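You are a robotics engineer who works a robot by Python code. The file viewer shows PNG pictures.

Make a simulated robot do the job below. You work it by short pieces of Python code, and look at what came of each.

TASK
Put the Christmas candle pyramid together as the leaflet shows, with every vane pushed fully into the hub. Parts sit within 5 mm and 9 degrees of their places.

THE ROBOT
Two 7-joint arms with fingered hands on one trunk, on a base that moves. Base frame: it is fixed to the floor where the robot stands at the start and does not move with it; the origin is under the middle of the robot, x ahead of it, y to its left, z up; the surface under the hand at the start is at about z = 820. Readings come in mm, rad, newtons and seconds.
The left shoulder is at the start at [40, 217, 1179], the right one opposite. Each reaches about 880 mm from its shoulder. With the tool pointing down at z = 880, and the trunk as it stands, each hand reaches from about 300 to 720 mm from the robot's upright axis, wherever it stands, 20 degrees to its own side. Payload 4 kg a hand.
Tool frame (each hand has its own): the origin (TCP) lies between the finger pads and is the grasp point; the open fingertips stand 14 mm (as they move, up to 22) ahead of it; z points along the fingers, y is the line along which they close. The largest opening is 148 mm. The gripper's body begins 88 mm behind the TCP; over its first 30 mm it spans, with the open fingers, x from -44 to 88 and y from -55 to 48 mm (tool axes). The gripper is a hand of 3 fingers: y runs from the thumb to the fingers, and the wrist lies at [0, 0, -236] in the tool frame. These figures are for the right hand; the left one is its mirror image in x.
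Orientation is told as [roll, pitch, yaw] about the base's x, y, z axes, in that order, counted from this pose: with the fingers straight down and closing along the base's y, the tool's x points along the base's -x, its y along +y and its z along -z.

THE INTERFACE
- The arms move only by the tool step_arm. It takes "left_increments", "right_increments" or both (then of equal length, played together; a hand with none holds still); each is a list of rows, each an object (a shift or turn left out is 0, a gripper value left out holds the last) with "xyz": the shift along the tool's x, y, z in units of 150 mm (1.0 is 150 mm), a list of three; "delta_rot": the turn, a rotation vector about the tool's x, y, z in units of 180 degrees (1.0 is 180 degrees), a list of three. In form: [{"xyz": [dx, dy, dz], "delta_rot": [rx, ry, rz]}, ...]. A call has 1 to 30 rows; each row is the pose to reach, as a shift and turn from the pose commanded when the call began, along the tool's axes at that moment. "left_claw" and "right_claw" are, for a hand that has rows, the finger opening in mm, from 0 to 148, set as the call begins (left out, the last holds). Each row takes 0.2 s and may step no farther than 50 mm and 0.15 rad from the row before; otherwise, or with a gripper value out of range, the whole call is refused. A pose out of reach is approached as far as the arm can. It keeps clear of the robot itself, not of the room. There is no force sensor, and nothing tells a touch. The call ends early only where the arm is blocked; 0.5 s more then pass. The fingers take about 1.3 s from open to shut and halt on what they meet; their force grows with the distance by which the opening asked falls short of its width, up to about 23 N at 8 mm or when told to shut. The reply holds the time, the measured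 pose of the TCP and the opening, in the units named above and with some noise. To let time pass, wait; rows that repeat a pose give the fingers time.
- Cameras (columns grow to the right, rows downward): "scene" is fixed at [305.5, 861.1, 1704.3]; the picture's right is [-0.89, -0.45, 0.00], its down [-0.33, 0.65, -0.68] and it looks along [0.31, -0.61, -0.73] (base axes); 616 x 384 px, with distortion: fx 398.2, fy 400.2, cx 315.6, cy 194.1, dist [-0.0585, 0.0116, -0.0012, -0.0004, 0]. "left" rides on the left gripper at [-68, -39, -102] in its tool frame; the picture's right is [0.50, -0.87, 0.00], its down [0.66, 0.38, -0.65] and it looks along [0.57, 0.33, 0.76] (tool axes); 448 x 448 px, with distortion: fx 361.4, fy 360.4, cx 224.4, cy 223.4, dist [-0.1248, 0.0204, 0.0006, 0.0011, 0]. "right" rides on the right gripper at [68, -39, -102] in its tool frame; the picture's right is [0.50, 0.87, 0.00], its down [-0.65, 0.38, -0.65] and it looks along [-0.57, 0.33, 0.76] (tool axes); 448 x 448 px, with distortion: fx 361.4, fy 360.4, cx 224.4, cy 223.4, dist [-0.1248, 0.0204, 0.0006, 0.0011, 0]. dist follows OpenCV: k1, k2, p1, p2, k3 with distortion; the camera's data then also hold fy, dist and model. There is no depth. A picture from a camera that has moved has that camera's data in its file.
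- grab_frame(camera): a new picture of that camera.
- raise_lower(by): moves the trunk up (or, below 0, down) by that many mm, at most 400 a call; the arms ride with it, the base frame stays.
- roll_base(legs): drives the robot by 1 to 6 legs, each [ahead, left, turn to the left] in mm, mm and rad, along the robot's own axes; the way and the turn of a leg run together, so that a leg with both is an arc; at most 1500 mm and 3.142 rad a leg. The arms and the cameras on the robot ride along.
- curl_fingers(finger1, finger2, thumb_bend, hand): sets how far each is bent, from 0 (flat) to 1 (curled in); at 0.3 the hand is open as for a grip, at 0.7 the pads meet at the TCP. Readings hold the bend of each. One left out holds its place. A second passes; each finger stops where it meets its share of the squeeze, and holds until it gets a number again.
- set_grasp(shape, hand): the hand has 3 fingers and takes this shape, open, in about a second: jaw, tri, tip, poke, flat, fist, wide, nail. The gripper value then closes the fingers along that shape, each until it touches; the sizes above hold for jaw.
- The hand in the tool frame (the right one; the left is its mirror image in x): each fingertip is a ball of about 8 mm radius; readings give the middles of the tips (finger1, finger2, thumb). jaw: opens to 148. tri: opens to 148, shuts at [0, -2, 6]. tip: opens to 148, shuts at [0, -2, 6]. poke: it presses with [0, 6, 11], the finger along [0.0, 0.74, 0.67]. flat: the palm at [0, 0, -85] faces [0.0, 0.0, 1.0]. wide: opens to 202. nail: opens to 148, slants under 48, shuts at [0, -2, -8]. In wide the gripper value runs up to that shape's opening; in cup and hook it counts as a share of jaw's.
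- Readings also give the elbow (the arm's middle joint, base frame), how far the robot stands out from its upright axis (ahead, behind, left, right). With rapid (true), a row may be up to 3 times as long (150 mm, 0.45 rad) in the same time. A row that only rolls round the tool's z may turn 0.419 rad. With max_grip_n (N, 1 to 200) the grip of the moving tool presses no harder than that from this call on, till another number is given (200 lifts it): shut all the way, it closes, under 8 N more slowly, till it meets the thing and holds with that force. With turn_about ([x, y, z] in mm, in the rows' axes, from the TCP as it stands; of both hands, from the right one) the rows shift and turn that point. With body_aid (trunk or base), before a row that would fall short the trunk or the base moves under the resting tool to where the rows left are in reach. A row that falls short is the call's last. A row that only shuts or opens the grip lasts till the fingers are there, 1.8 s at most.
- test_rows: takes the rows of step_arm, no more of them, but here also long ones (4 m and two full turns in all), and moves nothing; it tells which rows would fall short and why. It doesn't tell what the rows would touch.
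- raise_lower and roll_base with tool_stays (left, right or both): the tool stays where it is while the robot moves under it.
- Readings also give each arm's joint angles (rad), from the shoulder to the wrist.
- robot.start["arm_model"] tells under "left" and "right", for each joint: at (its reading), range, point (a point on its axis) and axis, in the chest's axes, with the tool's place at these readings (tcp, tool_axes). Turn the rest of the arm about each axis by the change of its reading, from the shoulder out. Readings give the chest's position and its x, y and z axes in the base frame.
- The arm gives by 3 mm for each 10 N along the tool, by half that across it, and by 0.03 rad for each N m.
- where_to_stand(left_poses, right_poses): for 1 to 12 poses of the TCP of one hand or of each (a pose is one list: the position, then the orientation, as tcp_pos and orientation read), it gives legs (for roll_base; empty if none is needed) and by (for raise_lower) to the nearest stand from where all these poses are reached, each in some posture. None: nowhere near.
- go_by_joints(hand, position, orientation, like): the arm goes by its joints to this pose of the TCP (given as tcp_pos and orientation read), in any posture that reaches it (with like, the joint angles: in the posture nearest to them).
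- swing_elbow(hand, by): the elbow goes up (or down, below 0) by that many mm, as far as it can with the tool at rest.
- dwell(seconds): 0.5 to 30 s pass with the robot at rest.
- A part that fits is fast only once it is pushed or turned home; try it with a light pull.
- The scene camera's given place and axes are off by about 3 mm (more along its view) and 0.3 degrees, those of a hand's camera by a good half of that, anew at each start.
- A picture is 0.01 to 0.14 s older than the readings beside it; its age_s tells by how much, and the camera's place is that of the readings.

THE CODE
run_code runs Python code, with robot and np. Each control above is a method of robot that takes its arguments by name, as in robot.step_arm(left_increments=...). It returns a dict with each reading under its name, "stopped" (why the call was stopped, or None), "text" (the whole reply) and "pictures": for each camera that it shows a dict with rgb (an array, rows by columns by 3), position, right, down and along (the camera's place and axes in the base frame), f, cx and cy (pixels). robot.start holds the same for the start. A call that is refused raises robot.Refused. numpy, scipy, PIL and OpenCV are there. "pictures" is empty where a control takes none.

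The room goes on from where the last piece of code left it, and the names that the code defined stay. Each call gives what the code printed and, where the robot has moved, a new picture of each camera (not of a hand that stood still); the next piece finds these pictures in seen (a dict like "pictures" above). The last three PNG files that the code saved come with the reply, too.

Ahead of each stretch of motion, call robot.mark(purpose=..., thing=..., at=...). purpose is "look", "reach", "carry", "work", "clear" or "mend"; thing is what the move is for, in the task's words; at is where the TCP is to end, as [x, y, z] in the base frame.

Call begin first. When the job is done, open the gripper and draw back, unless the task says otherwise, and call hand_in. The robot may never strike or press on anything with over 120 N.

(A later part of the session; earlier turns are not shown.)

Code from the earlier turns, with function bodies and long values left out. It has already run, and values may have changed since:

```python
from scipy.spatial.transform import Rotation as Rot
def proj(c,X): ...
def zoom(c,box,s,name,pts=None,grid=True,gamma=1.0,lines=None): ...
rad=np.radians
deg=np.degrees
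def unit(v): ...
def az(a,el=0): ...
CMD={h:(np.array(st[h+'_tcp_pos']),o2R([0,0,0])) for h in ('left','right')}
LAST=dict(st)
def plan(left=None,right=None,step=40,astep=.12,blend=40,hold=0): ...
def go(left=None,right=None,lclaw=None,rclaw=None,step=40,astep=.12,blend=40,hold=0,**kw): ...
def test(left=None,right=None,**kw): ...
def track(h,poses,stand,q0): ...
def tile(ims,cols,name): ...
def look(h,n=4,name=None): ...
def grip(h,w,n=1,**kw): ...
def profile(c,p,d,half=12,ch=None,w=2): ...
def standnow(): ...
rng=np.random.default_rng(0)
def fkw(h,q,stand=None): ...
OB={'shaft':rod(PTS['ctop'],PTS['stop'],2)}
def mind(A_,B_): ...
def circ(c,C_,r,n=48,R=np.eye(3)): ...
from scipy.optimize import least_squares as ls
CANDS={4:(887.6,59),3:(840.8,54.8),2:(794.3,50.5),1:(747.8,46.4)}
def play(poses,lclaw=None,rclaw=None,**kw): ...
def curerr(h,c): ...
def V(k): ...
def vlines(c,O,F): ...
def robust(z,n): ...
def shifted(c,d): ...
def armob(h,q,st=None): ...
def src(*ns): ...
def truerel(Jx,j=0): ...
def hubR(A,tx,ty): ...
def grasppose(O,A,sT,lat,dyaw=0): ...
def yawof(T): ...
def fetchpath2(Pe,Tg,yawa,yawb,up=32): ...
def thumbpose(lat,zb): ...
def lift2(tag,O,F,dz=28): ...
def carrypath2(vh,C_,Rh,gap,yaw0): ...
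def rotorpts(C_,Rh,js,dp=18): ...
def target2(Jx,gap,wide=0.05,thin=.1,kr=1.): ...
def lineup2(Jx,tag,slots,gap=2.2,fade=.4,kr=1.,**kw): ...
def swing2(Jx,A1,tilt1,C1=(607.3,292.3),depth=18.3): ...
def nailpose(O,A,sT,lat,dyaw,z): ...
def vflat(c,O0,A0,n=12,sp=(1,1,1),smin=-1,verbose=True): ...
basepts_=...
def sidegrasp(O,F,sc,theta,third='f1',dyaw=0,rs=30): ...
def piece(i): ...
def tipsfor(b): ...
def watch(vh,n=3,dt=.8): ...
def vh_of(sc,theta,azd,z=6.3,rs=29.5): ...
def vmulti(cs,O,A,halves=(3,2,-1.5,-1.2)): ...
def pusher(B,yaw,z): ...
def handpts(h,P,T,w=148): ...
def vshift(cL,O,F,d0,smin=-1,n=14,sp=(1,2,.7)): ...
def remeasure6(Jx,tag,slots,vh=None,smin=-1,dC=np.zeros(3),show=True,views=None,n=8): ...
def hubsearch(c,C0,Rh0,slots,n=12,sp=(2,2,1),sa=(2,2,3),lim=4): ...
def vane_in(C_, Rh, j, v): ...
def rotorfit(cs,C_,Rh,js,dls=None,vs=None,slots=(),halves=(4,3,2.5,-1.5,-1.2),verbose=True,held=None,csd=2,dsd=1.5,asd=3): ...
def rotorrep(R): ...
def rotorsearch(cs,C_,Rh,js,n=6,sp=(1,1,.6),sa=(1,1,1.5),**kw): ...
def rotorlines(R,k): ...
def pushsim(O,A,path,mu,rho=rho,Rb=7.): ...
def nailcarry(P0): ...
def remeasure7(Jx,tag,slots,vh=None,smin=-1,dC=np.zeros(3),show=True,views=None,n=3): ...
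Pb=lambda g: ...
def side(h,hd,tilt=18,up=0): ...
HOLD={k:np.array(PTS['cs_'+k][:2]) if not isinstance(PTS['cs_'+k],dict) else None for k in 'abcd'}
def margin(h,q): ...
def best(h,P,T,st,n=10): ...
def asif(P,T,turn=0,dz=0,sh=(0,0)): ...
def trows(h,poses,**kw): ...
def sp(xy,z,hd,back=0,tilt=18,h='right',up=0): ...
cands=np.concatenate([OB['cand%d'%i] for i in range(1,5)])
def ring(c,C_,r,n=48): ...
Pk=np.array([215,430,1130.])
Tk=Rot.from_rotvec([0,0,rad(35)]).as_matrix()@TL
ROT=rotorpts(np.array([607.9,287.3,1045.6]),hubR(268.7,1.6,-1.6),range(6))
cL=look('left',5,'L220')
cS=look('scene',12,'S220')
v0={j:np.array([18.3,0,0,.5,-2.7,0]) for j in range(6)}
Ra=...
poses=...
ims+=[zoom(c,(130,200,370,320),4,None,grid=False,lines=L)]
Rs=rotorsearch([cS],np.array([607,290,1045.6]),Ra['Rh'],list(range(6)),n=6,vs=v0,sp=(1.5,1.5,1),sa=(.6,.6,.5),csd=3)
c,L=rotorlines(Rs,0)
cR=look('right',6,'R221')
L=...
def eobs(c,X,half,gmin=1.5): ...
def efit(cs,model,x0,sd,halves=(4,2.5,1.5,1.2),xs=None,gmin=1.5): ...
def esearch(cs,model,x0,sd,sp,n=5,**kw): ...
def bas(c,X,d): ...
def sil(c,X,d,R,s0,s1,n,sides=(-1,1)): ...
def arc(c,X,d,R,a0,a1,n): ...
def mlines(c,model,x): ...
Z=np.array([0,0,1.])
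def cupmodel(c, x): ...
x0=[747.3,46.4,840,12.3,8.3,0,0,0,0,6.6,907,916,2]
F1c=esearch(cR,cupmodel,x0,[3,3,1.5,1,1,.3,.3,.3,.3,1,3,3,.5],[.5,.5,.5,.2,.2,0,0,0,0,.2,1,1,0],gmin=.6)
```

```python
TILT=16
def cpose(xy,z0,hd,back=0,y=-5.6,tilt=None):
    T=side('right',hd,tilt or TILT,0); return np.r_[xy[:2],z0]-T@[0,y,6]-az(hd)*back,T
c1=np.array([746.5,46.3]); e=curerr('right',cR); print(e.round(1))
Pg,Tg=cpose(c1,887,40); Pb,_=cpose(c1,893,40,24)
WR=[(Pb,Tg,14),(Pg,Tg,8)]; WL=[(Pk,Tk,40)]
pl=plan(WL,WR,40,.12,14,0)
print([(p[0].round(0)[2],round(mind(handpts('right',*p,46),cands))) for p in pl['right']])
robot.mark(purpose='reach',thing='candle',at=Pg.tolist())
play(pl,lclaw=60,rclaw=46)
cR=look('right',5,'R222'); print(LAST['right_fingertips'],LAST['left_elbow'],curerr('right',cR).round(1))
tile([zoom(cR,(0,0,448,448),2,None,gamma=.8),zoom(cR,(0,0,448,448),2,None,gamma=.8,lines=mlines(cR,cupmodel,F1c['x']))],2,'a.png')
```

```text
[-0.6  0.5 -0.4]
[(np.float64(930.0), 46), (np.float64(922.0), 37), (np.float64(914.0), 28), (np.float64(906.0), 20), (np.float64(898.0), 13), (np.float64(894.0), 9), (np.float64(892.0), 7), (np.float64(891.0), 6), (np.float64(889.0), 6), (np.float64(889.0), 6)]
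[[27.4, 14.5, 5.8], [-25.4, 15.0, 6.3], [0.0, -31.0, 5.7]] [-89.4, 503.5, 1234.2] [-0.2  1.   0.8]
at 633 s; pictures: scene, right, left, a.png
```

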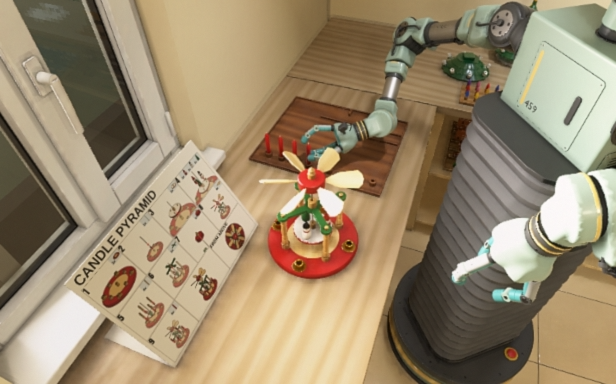

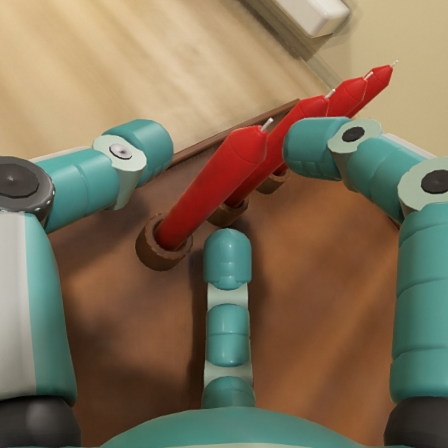

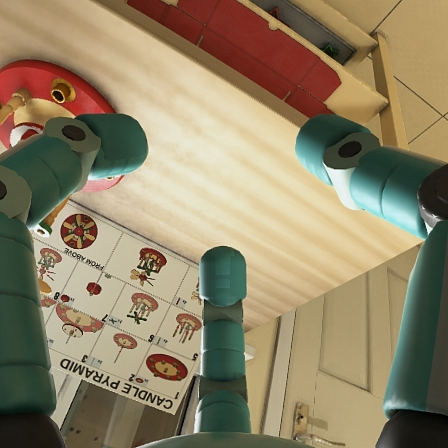

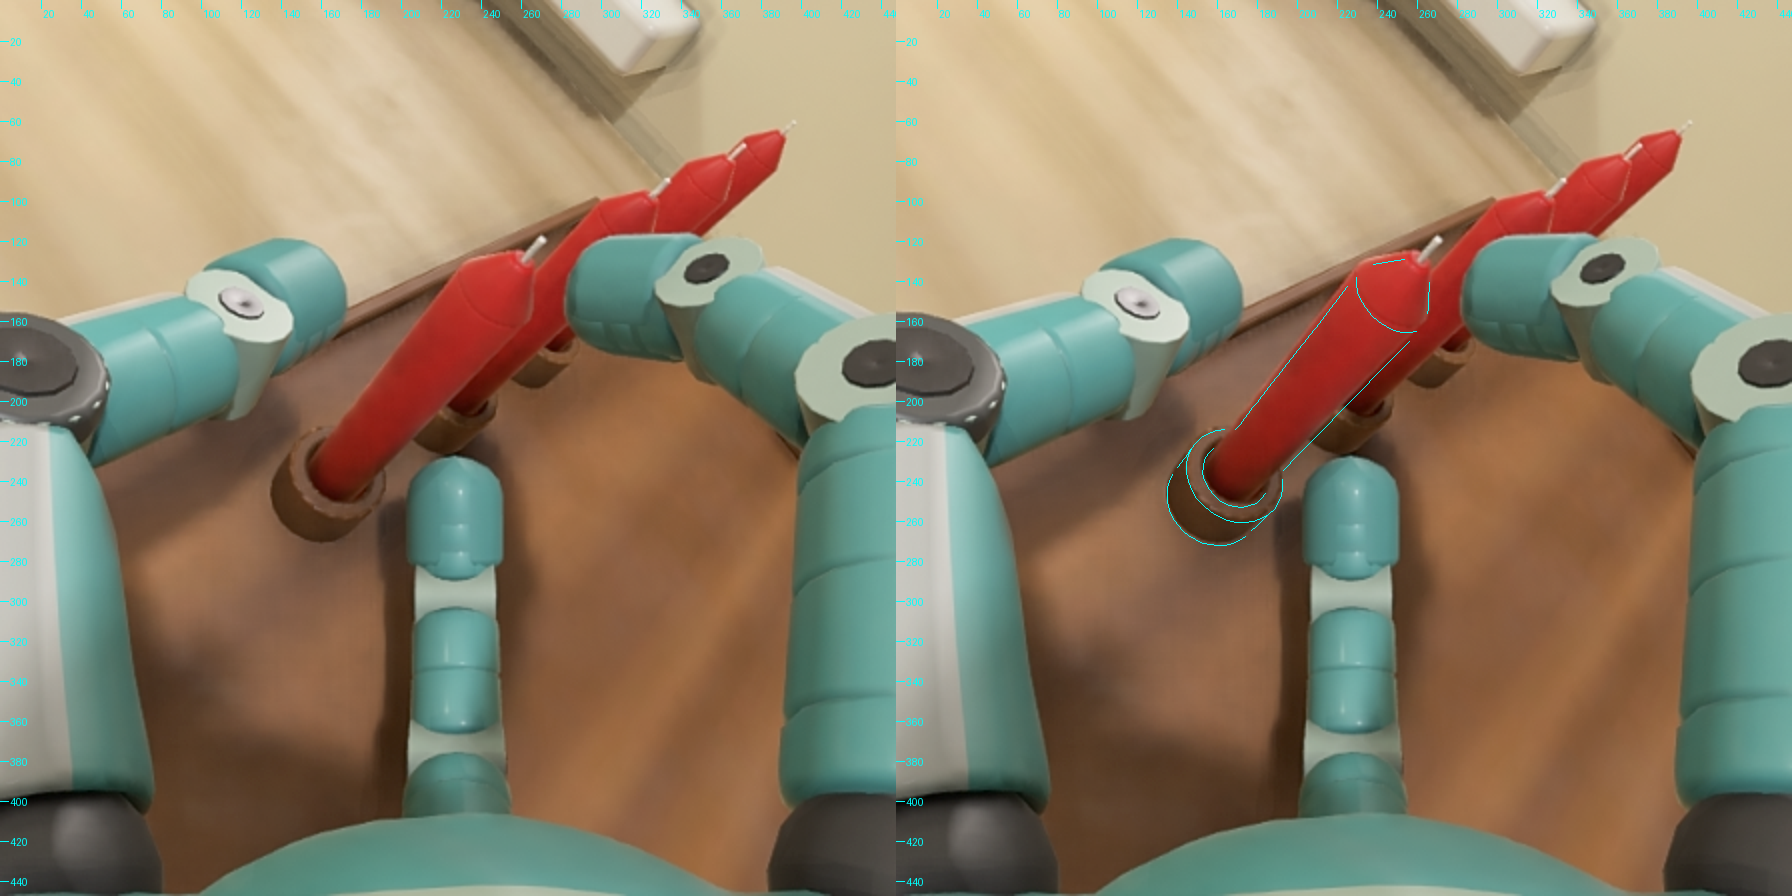

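```python
def cupmodel2(c,x):  # as cupmodel with free floor height and a shift for the second camera
    d_=x[14:17] if c is not c_first else np.zeros(3)
    y=np.array(x[:13]); y[2]-=x[13]; y[10]-=x[13]; y[11]-=x[13]
    cc=dict(c); cc['position']=c['position']-[0,0,x[13]]-d_
    return [Lx+[0,0,x[13]]+d_ for Lx in cupmodel(cc,y)]
c_first=cR
x0=np.r_[F1c['x'],0,0,0,0]; x0[5:9]=0
F2c=esearch([cR,V('R221')],cupmodel2,x0,[3,3,3,1,1,.3,.3,.3,.3,1,3,3,.5,3,.7,.7,.7],[.5,.5,.5,.2,.2,0,0,0,0,.2,1,1,0,0,0,0,0],gmin=.6,n=3)
x=F2c['x']; X=np.array([x[0]+x[5],x[1]+x[6],887]); print('candle in tool',(cR['T'].T@(X-cR['P'])).round(1),'axis',(cR['T'].T@Z).round(3))
tile([zoom(cR,(125,110,285,280),5,None,gamma=.7,lines=mlines(cR,cupmodel2,F2c['x']))],1,'a.png')
```

```text
score 148.2 of 275 276 x [745.87  46.68 841.84  11.88   8.11   0.05  -0.21  -0.29  -0.1    6.78 910.32 918.24   2.1    0.07  -0.06  -0.66  -0.58] sd [0.73 0.24 1.15 0.1  0.09 0.27 0.11 0.25 0.12 0.06 0.67 0.99 0.48 1.27 0.34 0.23 0.38]
candle in tool [-0.6 -5.5  5.2] axis [ 0.96  0.   -0.28]
at 633 s; pictures: a.png
```

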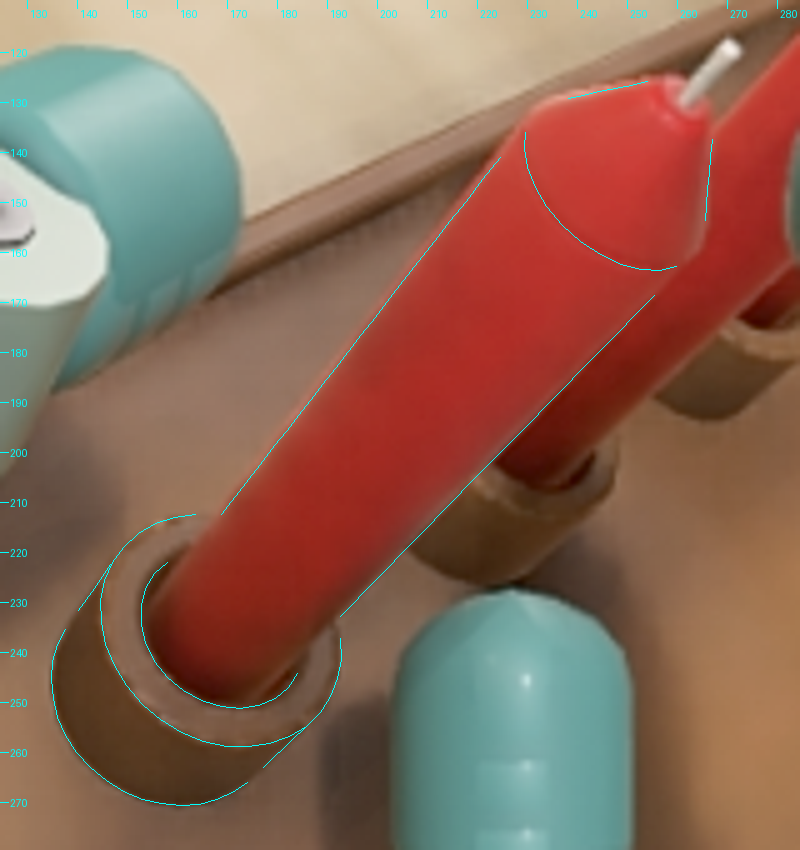

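```python
cPre=cR
grip('right',0,max_grip_n=8)
cR=look('right',5,'R223'); print(LAST['right_fingertips'])
tile([zoom(cR,(110,90,330,290),4,None,gamma=.8),zoom(cR,(110,90,330,290),4,None,gamma=.8,lines=mlines(cPre,cupmodel,F2c['x'][:13]))],2,'a.png')
```

```text
right width 18.2 [[10.6, 8.3, 4.2], [-10.4, 6.8, 4.5], [0.0, -15.8, 4.9]] [0.68, 0.68, 0.65] t 634.6
[[10.6, 8.3, 4.2], [-10.4, 6.8, 4.5], [0.0, -15.8, 4.9]]
at 635 s; pictures: scene, right, a.png
```

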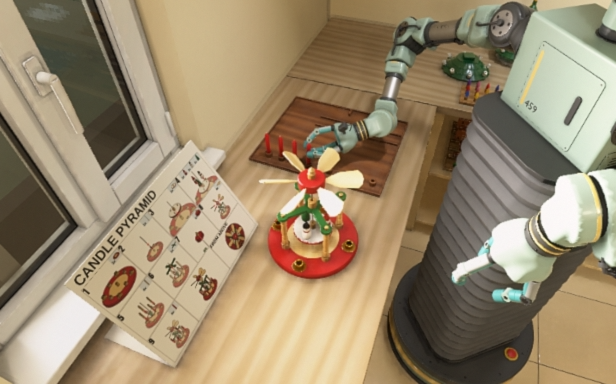

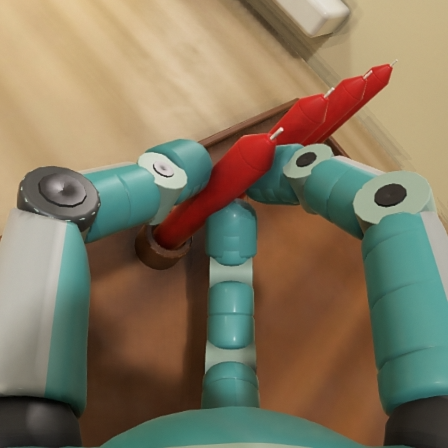

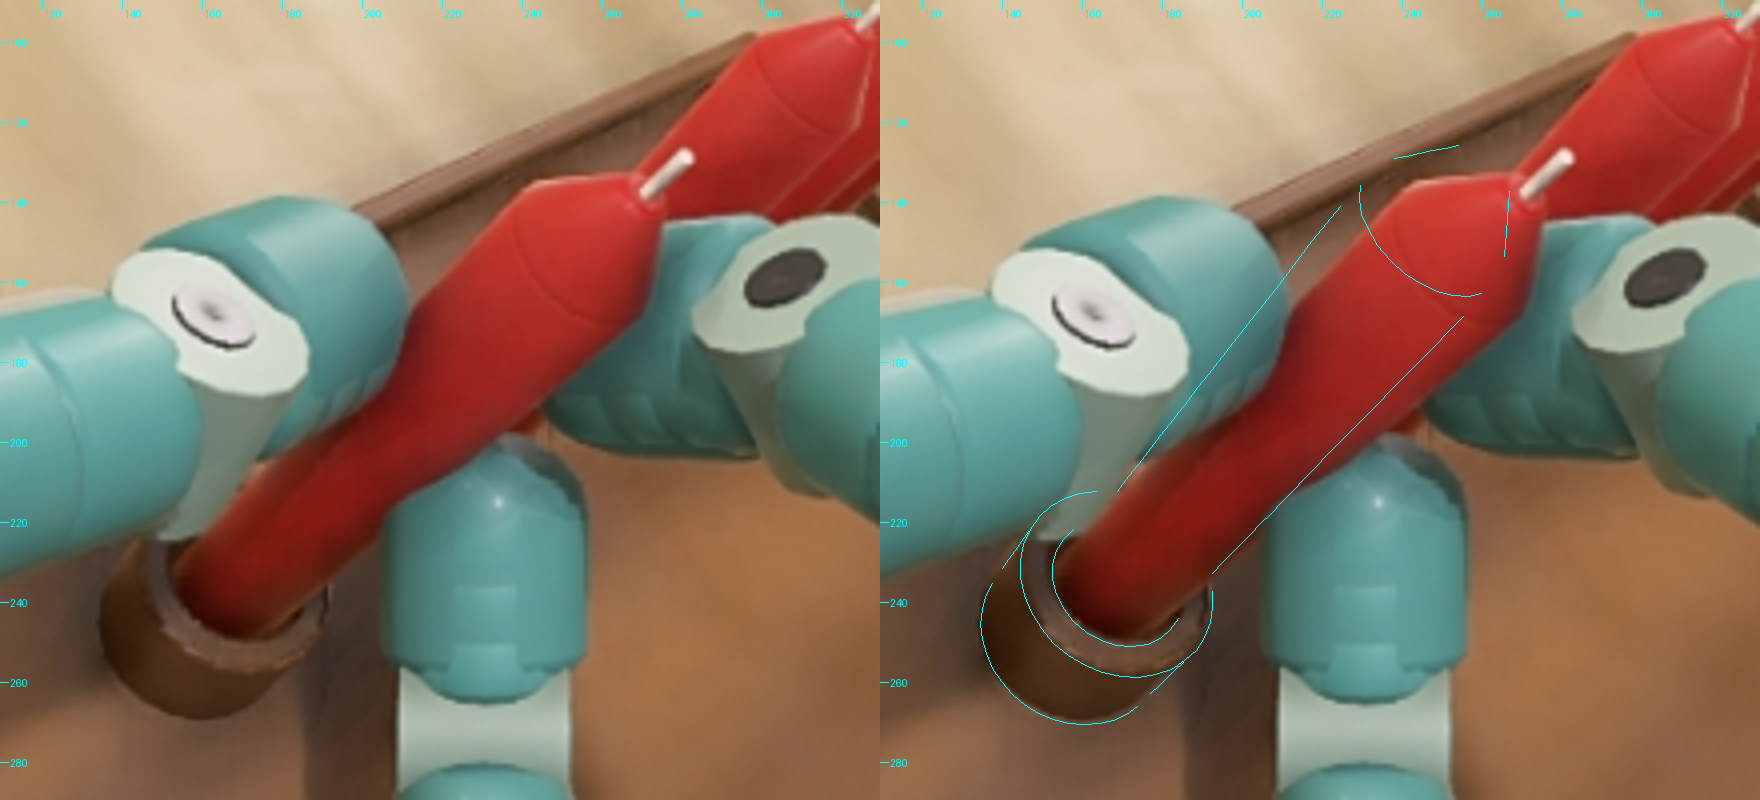

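```python
RC=6.8; CONE=(7.9,2.1)
def candle_of(c,x):
    # x: grasp-level point in the tool (y,z), axis turns about tool z and y (deg), s of the cone's base, length
    d=Rot.from_rotvec([0,rad(x[3]),0]).as_matrix()@np.array([np.cos(rad(x[2])),np.sin(rad(x[2])),0])
    G=np.array([0,x[0],x[1]]); return c['P']+c['T']@(G+d*(x[4]-x[5])),c['T']@d
def held_model(foot=True,s0=2):
    def m(c,x):
        B,d=candle_of(c,x); Lc=x[5]; cb=B+d*Lc; top=cb+d*CONE[0]; f,l,D=bas(c,B,d)
        cone=[np.linspace(cb+RC*(f*np.cos(1.95)+k*l*np.sin(1.95)),top+CONE[1]*(f*np.cos(1.95)+k*l*np.sin(1.95)),8)[1:-1] for k in(-1,1)]
        o=sil(c,B,d,RC,max(s0,22),34,6)+sil(c,B,d,RC,Lc-12,Lc-2,10)+[arc(c,cb,d,RC,-70,70,14)]+cone
        if foot: o+=sil(c,B,d,RC,2,20,8)+[arc(c,B,d,RC,-75,75,14)]
        return o
    return m
def incup(c,x):
    C_=np.array([x[6],x[7],841.8]); B,d=candle_of(c,x)
    return held_model(False)(c,x)+[arc(c,C_,Z,11.88,-100,100,22),arc(c,C_,Z,8.1,-80,80,14),arc(c,np.r_[C_[:2],826.4],Z,11.88,-80,80,18)]
H0=esearch(cR,incup,[-3.5,5.2,2.5,16,23,83,745.9,46.7],[2,.7,4,1,2,.01,2,2],[.4,0,.7,0,.5,0,.3,.3],gmin=.6,n=5)
B,d=candle_of(cR,H0['x']); print('foot',B.round(1),'lean',deg(d[:2]).round(1),'at cup top',(B+d*(841.8-B[2])/d[2]-np.r_[H0['x'][6:8],0]).round(1),'cone base z',(B+d*83).round(1))
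tile([zoom(cR,(125,110,295,280),5,None,gamma=.7,lines=mlines(cR,incup,H0['x']))],1,'a.png')
```

```text
score 56.3 of 111 112 x [ -3.37   4.61   1.85  19.07  22.87  83.   745.18  46.5 ] sd [0.16 0.36 0.26 0.53 0.22 0.01 0.05 0.05]
foot [747.8  47.2 826.6] lean [-1.  -3.2] at cup top [  2.3  -0.2 841.8] cone base z [746.3  42.6 909.5]
at 635 s; pictures: a.png
```

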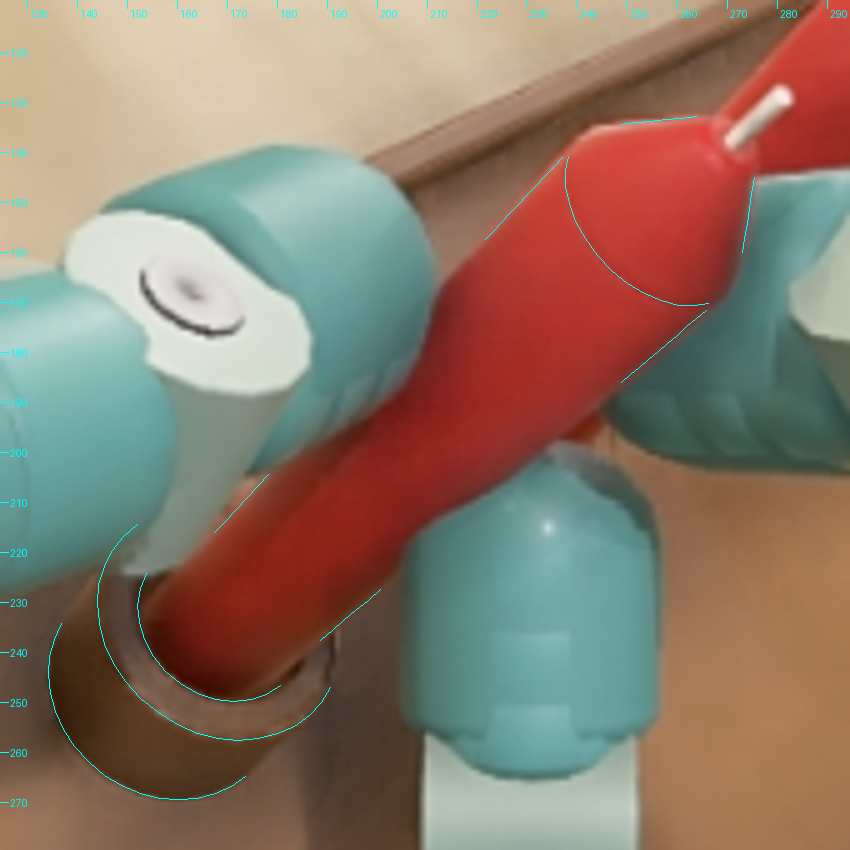

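```python
P0,T0=CMD['right']; cIn=cR
robot.mark(purpose='carry',thing='candle',at=(P0+[0,0,45]).tolist())
go(right=[(P0+[0,0,18],T0,8),(P0+[-6,-3,45],T0,15)],blend=6)
cR=look('right',5,'R224'); print(LAST['right_fingertips'])
hm=held_model()
H1=esearch(cR,hm,[-3.5,5.,2,17,23,83],[1,.6,3,2,2,2],[.3,0,.6,.7,.5,1],gmin=.6,n=6)
tile([zoom(cIn,(125,110,295,280),5,None,gamma=.7),zoom(cR,(125,110,295,280),5,None,gamma=.7,lines=mlines(cR,hm,H1['x']))],2,'a.png')
```

```text
[[11.1, 6.7, 4.1], [-10.5, 7.4, 4.6], [0.0, -15.6, 5.9]]
score 61.6 of 87 88 x [-4.7   3.74  2.02 16.19 21.9  76.81] sd [0.1  0.23 0.16 0.35 0.16 0.83]
at 636 s; pictures: scene, right, a.png
```

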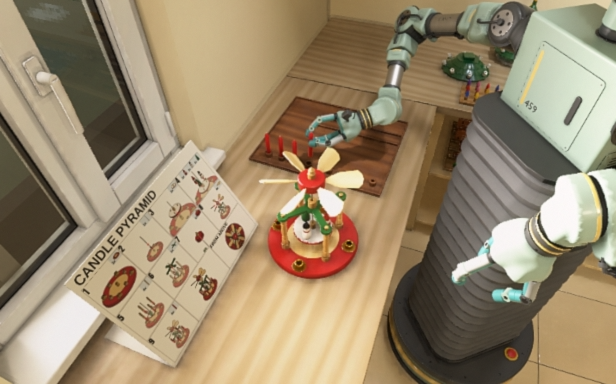

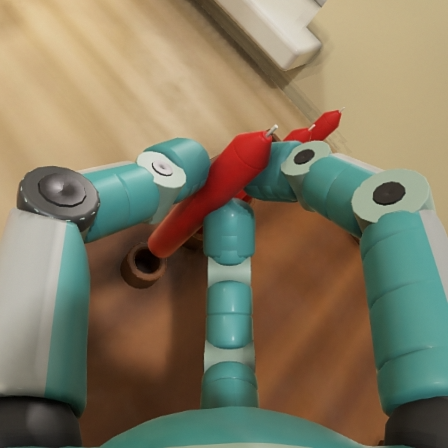

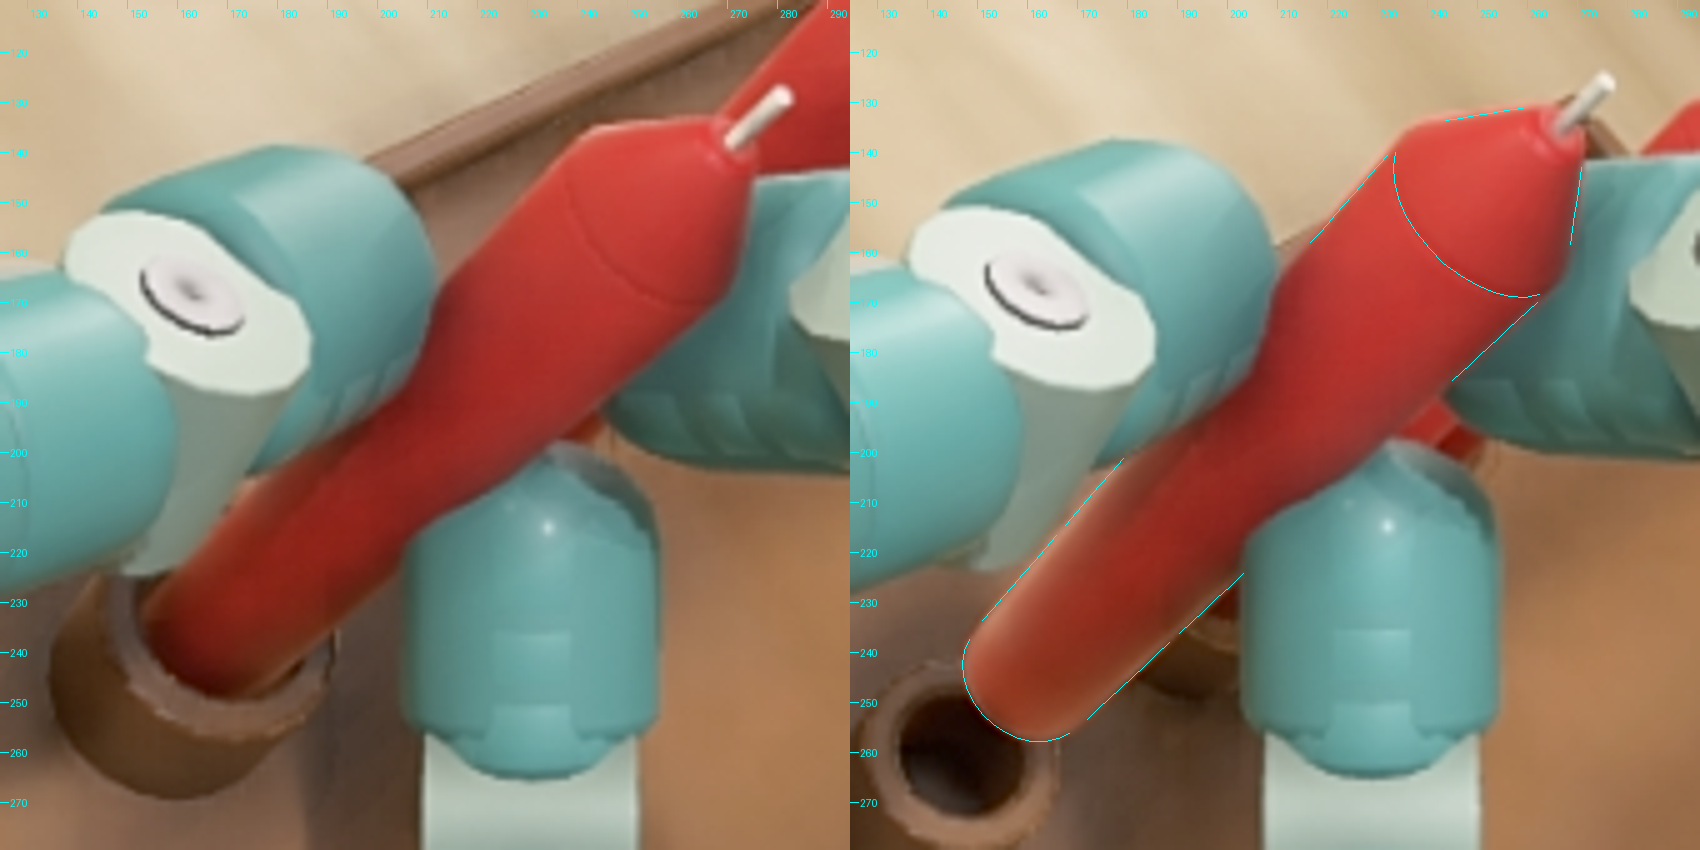

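```python
def cup_only(c,x):
    C_=np.array([x[0],x[1],841.8]); return [arc(c,C_,Z,11.88,-110,110,22),arc(c,C_,Z,8.1,-110,110,18)]
k=efit(cR,cup_only,[745.5,46.5],[3,3]); xy=k['x']
L=[arc(cR,np.r_[xy,z],Z,8.1,120,240,12) for z in(826.4,829,832,835)]
tile([zoom(cR,(120,235,175,290),15,None,gamma=.4),zoom(cR,(120,235,175,290),15,None,gamma=.4,lines=[proj(cR,l) for l in L]+mlines(cR,cup_only,xy))],2,'a.png')
for Lc in(76,78,80,82):
    h=efit(cR,hm,[-4.7,4.5,2,16,22,Lc],[1,.6,3,3,2,.01],gmin=.6,halves=(2,1.5,1.2)); B,d=candle_of(cR,h['x']); print(Lc,round(h['score'],1),h['x'].round(2),'foot in tool',(cR['T'].T@(B-cR['P'])).round(1))
```

```text
76 63.1 [-4.77  3.58  2.16 15.89 21.87 76.  ] foot in tool [-52.   -6.8  18.4]
78 57.6 [-4.64  3.87  1.79 16.67 22.03 78.  ] foot in tool [-53.6  -6.4  19.9]
80 50.0 [-4.54  4.09  1.43 17.42 22.22 80.  ] foot in tool [-55.1  -6.   21.4]
82 44.4 [-4.42  4.35  1.09 18.11 22.37 82.  ] foot in tool [-56.7  -5.6  22.9]
at 636 s; pictures: a.png
```

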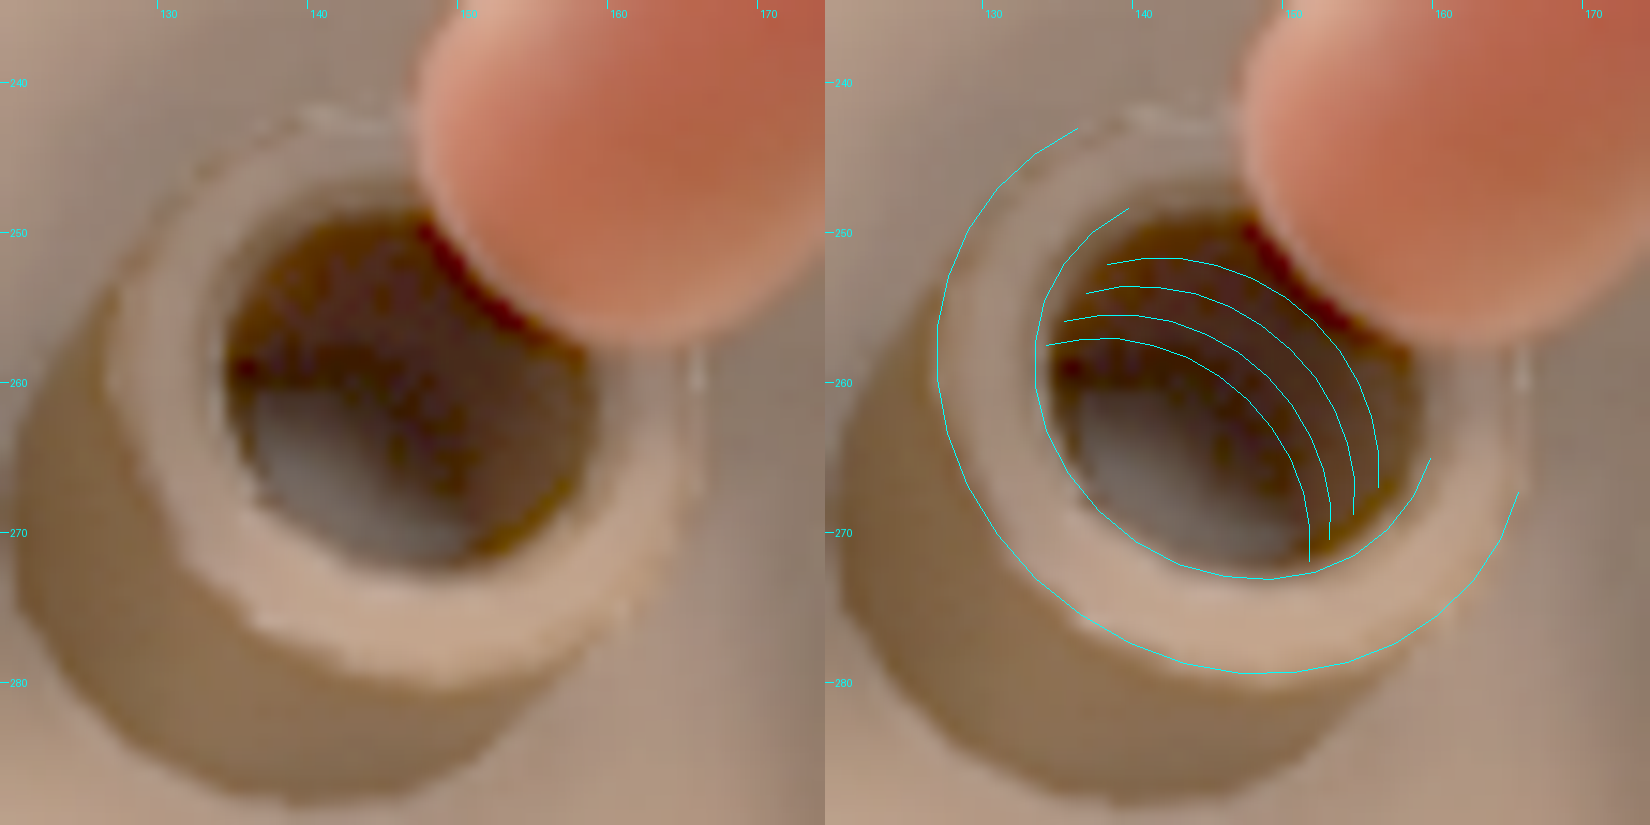

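```python
LC=83.5
def dtool(x): return Rot.from_rotvec([0,rad(x[3]),0]).as_matrix()@np.array([np.cos(rad(x[2])),np.sin(rad(x[2])),0])
def foot_tool(x): return np.array([0,x[0],x[1]])+dtool(x)*(x[4]-LC)
def hold_pose(x,xy,zf,hd,back=0):
    T=side('right',hd,x[3],0); a=T@dtool(x); T=Rot.from_rotvec(np.cross(a,Z)).as_matrix()@T
    return np.r_[xy[:2],zf]-az(hd)*back-T@foot_tool(x),T
def cheld(x): return np.array([[*(foot_tool(x)+dtool(x)*s),7] for s in np.linspace(5,92,14)])
xh=np.array([-4.6,4.,1.7,16.9,22.1,78.5])
FR=np.concatenate([OB[k] for k in('pa','pb','pc','pd','cross')]); HLD=np.concatenate([OB['cs_'+k] for k in 'abcd'])
def chk(poses,w,x=None,obs=None):
    obs=obs or dict(rot=ROT,frame=FR,hold=HLD,cands=cands,base=basepts_); o={k:[] for k in obs}
    for P_,T_ in poses:
        H=handpts('right',P_,T_,w)
        if x is not None: h_=cheld(x); H=np.r_[H,np.c_[h_[:,:3]@T_.T+P_,h_[:,3]]]
        for k in obs: o[k].append(round(mind(H,obs[k])))
    for k in o: print(k,min(o[k]),o[k])
cands=np.concatenate([OB['cand%d'%i] for i in(2,3,4)])
W=[hold_pose(xh,(575,110),878,45),(*hold_pose(xh,HOLD['c'],876,45,38),35),(*hold_pose(xh,HOLD['c'],861,45),14)]
pl=plan(None,W,40,.12,40,0); chk(pl['right'],20,xh); test(right=W)
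tr=track('right',pl['right'],standnow(),LAST['right_joint angles']); print(tr[-1][0].round(2),fkw('right',tr[-1][0])[2].round(0),[round(mind(armob('right',t[0]),ROT)) for t in tr])
```

```text
rot 49 [132, 117, 107, 104, 87, 77, 69, 69, 71, 55, 50, 49, 50, 50]
frame 23 [162, 147, 133, 110, 89, 70, 49, 33, 23, 35, 37, 32, 28, 27]
hold 3 [156, 136, 111, 90, 79, 73, 72, 81, 59, 39, 25, 13, 5, 3]
cands 47 [47, 76, 112, 148, 185, 216, 243, 270, 298, 326, 337, 334, 332, 331]
base 67 [150, 126, 104, 86, 73, 67, 69, 82, 100, 124, 128, 122, 116, 114]
14 rows: every row is in reach
right fingertips at the last pose, as now bent (base frame): [[516.0, 274.0, 933.0], [512.0, 269.0, 912.0], [499.0, 289.0, 921.0]]
[ 0.44  0.42 -1.32  2.   -0.19 -1.72 -2.81] [ 490. -124.  985.] [230, 225, 224, 226, 231, 230, 217, 203, 193, 186, 176, 165, 155, 152]
at 636 s; pictures: scene
```

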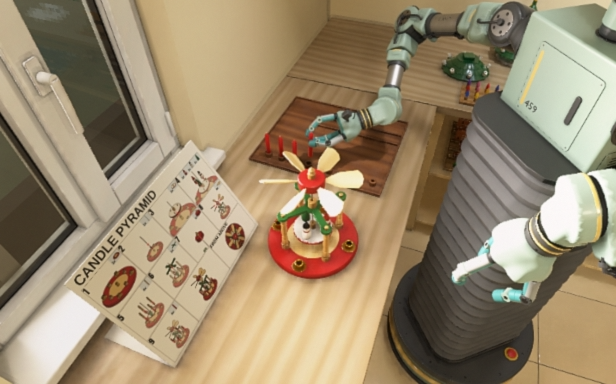

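```python
robot.mark(purpose='carry',thing='candle',at=W[-1][0].tolist())
play(pl)
cR=look('right',5,'R225'); cS=look('scene',12,'S225'); print(LAST['right_fingertips'],LAST['right_elbow'],LAST['right_joint angles'],curerr('right',cR).round(1))
B,d=candle_of(cR,np.r_[xh[:5],LC]); print(B.round(1),deg(d[:2]).round(1))
Hc=np.r_[HOLD['c'],853.1]
u_=proj(cS,Hc).astype(int)
tile([zoom(cR,(110,110,290,310),4,None,gamma=.8),zoom(cR,(110,110,290,310),4,None,gamma=.8,lines=mlines(cR,hm,xh)+[circ(cR,Hc,7.4)]),zoom(cS,(u_[0]-25,u_[1]-40,u_[0]+25,u_[1]+15),14,None),zoom(cS,(u_[0]-25,u_[1]-40,u_[0]+25,u_[1]+15),14,None,lines=[circ(cS,Hc,7.4),circ(cS,B,6.8)]+[proj(cS,l) for l in sil(cS,B,d,RC,0,80,2)])],2,'a.png')
```

```text
[[12.8, 7.1, 3.6], [-10.5, 7.4, 4.6], [0.0, -15.6, 5.9]] [499.4, -119.0, 995.8] [0.489, 0.428, -1.391, 2.004, -0.159, -1.787, -2.731] [-1.4  1.   0.7]
[504.8 279.8 862. ] [-0.2 -0.1]
at 640 s; pictures: scene, right, a.png
```

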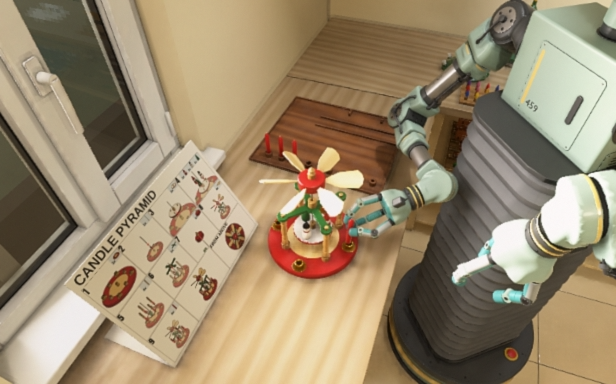

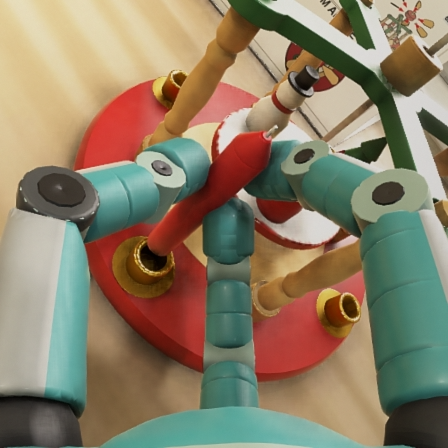

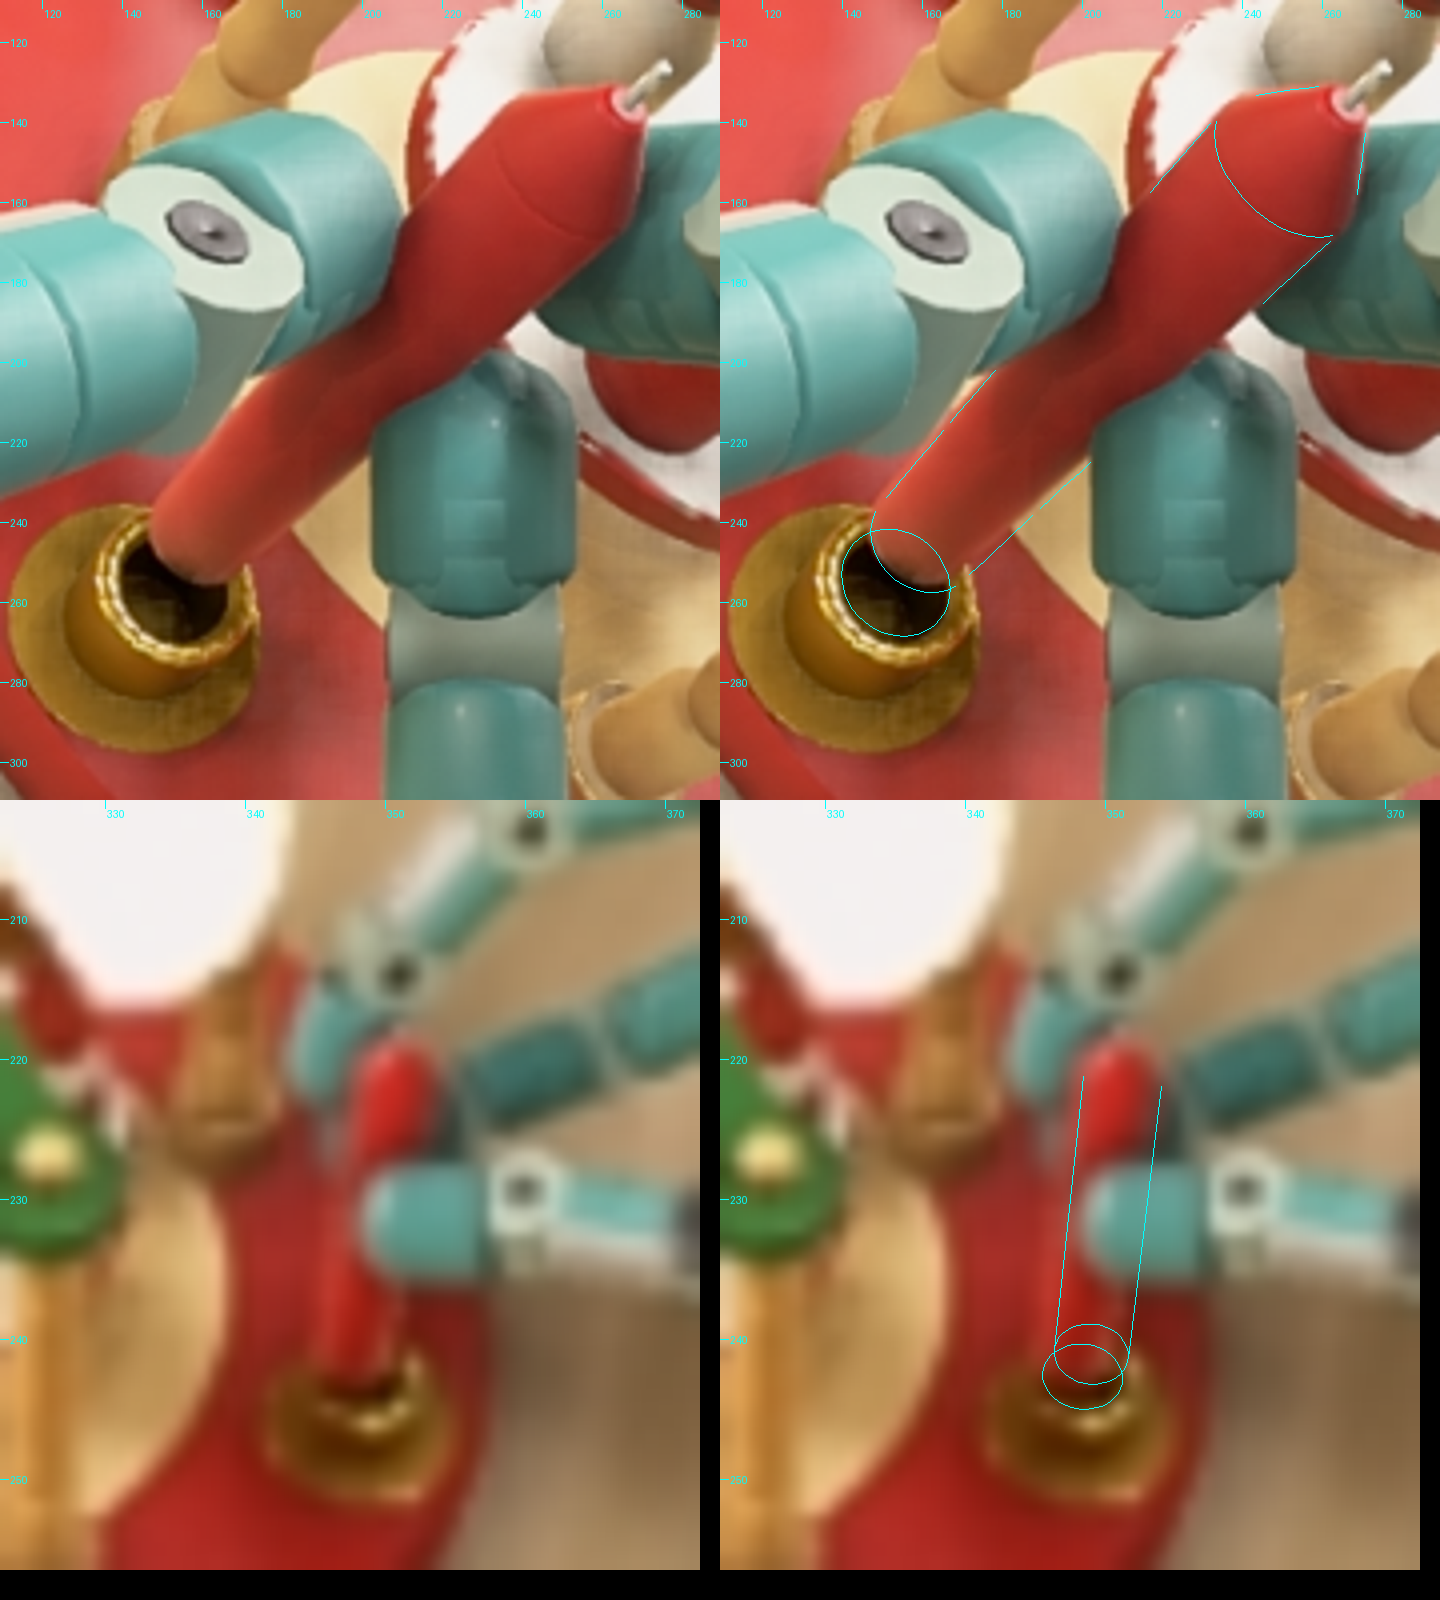

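```python
def holder_model(c,x):
    C_=np.array([x[0],x[1],x[2]]); S_=np.array([x[0],x[1],x[2]-x[6]])
    return [arc(c,C_,Z,x[3],-115,115,24),arc(c,C_,Z,x[4],-120,120,24),arc(c,S_,Z,x[5],-135,135,40),arc(c,S_,Z,x[7],-70,70,14)]
K=esearch(cR,holder_model,[506.2,279,853.1,7.2,10.6,18,12,10.3],[3,3,.01,1,1,2,2,1],[.5,.5,0,.2,.2,.6,.6,.3],n=8,gmin=1)
H2=esearch(cR,hm,[-4.6,4.,1.7,17.5,22.1,78.5],[.8,.5,3,3,2,.01],[.3,0,.6,.7,.5,0],gmin=.6,n=6)
tile([zoom(cR,(105,215,195,305),9,None,gamma=.7),zoom(cR,(105,215,195,305),9,None,gamma=.7,lines=mlines(cR,holder_model,K['x'])+mlines(cR,hm,H2['x']))],2,'a.png')
for Lv in(76.5,78.5,80.5,83):
    h=efit(cR,hm,np.r_[H2['x'][:5],Lv],[.8,.5,3,3,2,.01],gmin=.6,halves=(2,1.5,1.2)); B,d=candle_of(cR,np.r_[h['x'][:5],LC]); e=B-K['x'][:3]
    print(Lv,round(h['score'],1),h['x'].round(1),'foot-holder: ahead,left,up',np.round([e@az(45),e@az(135),e[2]],1),'lean',np.round(deg([d@az(45),d@az(135)]),1))
```

```text
score 58.2 of 100 102 x [507.29 278.87 853.1    9.05   9.08  18.28  17.32  10.8 ] sd [0.09 0.05 0.01 0.09 0.08 0.04 0.24 0.08]
score 46.4 of 87 88 x [-4.94  3.77  2.16 17.77 22.37 78.5 ] sd [0.1  0.22 0.07 0.12 0.18 0.01]
76.5 46.4 [-5.   3.5  2.5 17.  22.2 76.5] foot-holder: ahead,left,up [-1.5  3.7  9.1] lean [-0.3 -0.8]
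78.5 46.5 [-5.   3.7  2.1 17.8 22.4 78.5] foot-holder: ahead,left,up [-0.5  3.3  9.3] lean [-1.1 -0.4]
80.5 47.0 [-4.8  4.   1.8 18.5 22.6 80.5] foot-holder: ahead,left,up [0.5 2.8 9.4] lean [-1.8 -0.1]
83 40.0 [-4.9  3.8  2.1 18.  22.5 83. ] foot-holder: ahead,left,up [-0.2  3.2  9.3] lean [-1.3 -0.4]
at 640 s; pictures: a.png
```

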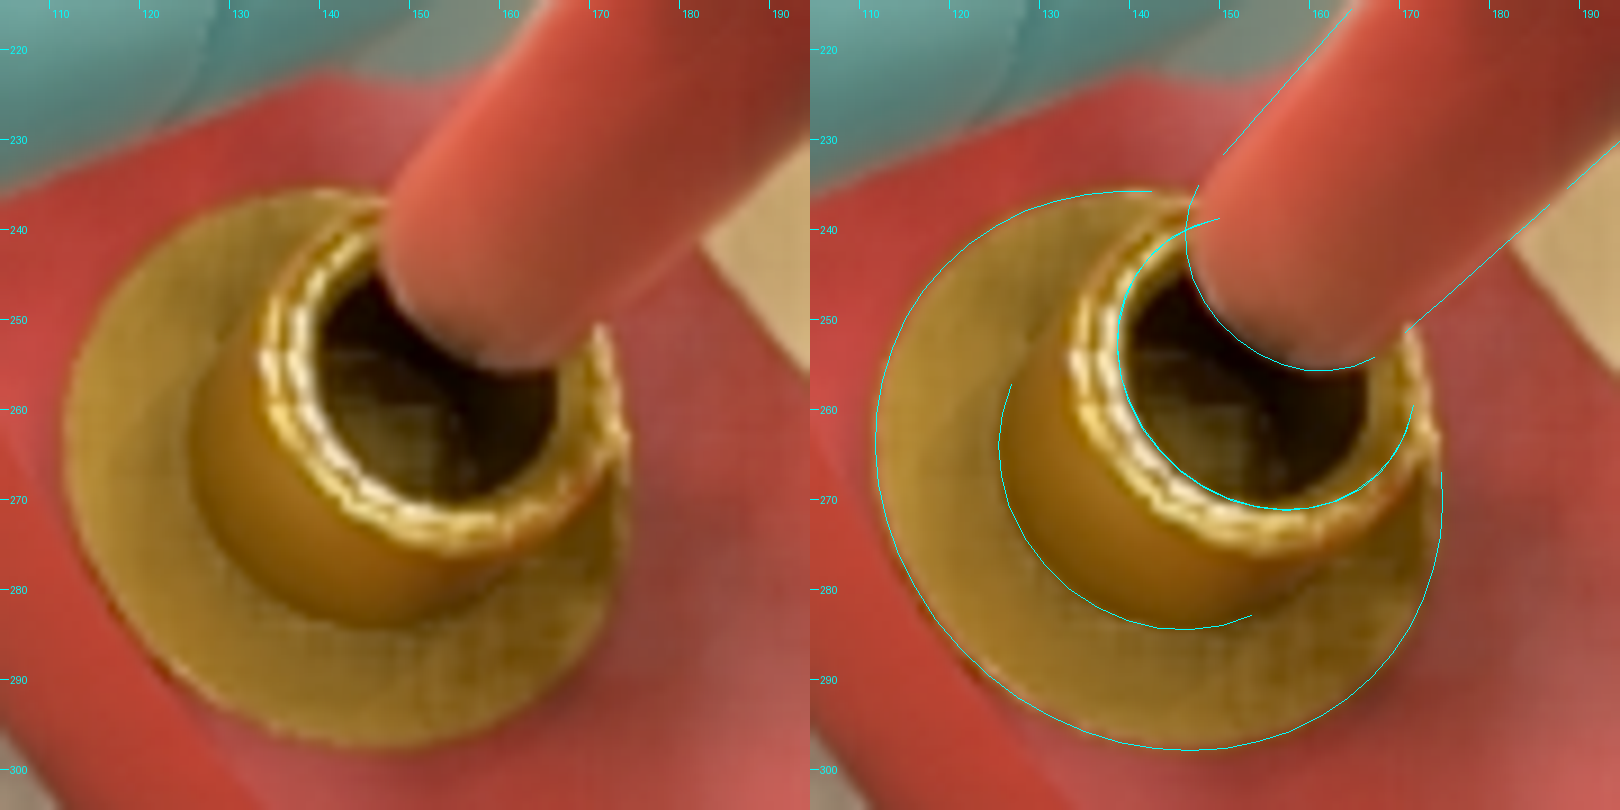

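```python
def holder_model(c,x):
    C_=np.array([x[0],x[1],x[2]]); S_=np.array([x[0],x[1],x[2]-x[6]])
    return [arc(c,C_-[0,0,.8],Z,x[3],60,105,6),arc(c,C_-[0,0,.8],Z,x[3],-105,-60,6),arc(c,C_,Z,x[3],-50,50,12),arc(c,C_-[0,0,.5],Z,x[4],-100,100,22),arc(c,S_,Z,x[5],-135,135,40),arc(c,S_,Z,x[4],-70,70,14)]
K=esearch(cR,holder_model,[505.3,279,853.1,7.4,10.6,18,14],[3,3,.01,.4,.5,1,2],[.4,.4,0,.1,.1,.3,.5],n=8,gmin=1,halves=(2.5,1.5,1.2))
tile([zoom(cR,(105,215,195,305),9,None,gamma=.7,lines=mlines(cR,holder_model,K['x']))],2,'a.png')
for Lv in(76.5,78.5,80.5):
    h=efit(cR,hm,np.r_[H2['x'][:5],Lv],[.8,.5,3,3,2,.01],gmin=.6,halves=(2,1.5,1.2)); B,d=candle_of(cR,np.r_[h['x'][:5],LC]); e=B-K['x'][:3]
    print(Lv,round(h['score'],1),h['x'].round(1),'foot-holder: ahead,left,up',np.round([e@az(45),e@az(135),e[2]],1),'lean',np.round(deg([d@az(45),d@az(135)]),1))
# scene: offset from the saucer, then the candle's middle line
def saucer(c,x): return [arc(c,np.array([x[0],x[1],x[2]]),Z,K['x'][5],-120,120,24)]
zs=853.1-K['x'][6]; Ks=esearch(cS,saucer,[*K['x'][:2],zs],[3,3,.01],[1,1,0],halves=(2,1.5,1.2)); off=Ks['x']-np.r_[K['x'][:2],zs]; print('scene offset',off.round(1),'scene right',cS['right'].round(2))
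B,d=candle_of(cR,np.r_[H2['x'][:5],LC])
for s in(5,10,15,20,25,78,82):
    p=proj(cS,B+off+d*s); tt,o=profile(cS,p,[1,0],6,w=0); print(s,p.round(1),(o[::4,0]).astype(int),o[::4,1].astype(int))
```

```text
score 58.1 of 97 100 x [506.17 278.58 853.1    8.01  10.68  18.04  15.16] sd [0.11 0.05 0.01 0.11 0.07 0.05 0.22]
76.5 46.4 [-5.   3.5  2.5 17.  22.2 76.5] foot-holder: ahead,left,up [-0.5  3.1  9.1] lean [-0.3 -0.8]
78.5 46.5 [-5.   3.7  2.1 17.8 22.4 78.5] foot-holder: ahead,left,up [0.5 2.7 9.3] lean [-1.1 -0.4]
80.5 47.0 [-4.8  4.   1.8 18.5 22.6 80.5] foot-holder: ahead,left,up [1.5 2.2 9.4] lean [-1.8 -0.1]
score 15.4 of 24 24 x [505.05 279.21 837.94] sd [0.32 0.42 0.01]
scene offset [-1.1  0.6 -0. ] scene right [-0.89 -0.46  0.  ]
5 [349.3 240.5] [134 143 160 164 154 147 150 142 121 117 113 116 117] [38 44 51 45 33 32 48 57 48 46 35 32 34]
10 [349.5 239.3] [143 152 169 173 162 153 150 139 119 112 115 118 116] [37 40 48 44 33 32 42 46 35 29 30 31 33]
15 [349.7 238.1] [150 159 176 177 166 154 148 140 120 110 112 113 108] [38 41 48 43 34 31 39 47 37 29 30 31 33]
20 [349.8 236.9] [155 166 184 183 167 147 136 126 104  98 100 100  96] [39 44 54 47 36 31 41 53 43 40 43 45 47]
25 [350.  235.7] [159 168 186 182 159 136 126 114  97  94  97  98  95] [42 47 56 49 39 46 72 86 82 85 88 89 87]
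78 [351.8 222.4] [ 97 106 147 186 199 193 172 143 112  93  83  72  65] [108  91  80  65  50  42  40  48  64  84  96  97  99]
82 [351.9 221.3] [ 95 105 149 194 206 194 172 148 127 107  83  73  67] [125 102  90  80  62  47  43  56  82  98  98 104 107]
at 640 s; pictures: a.png
```

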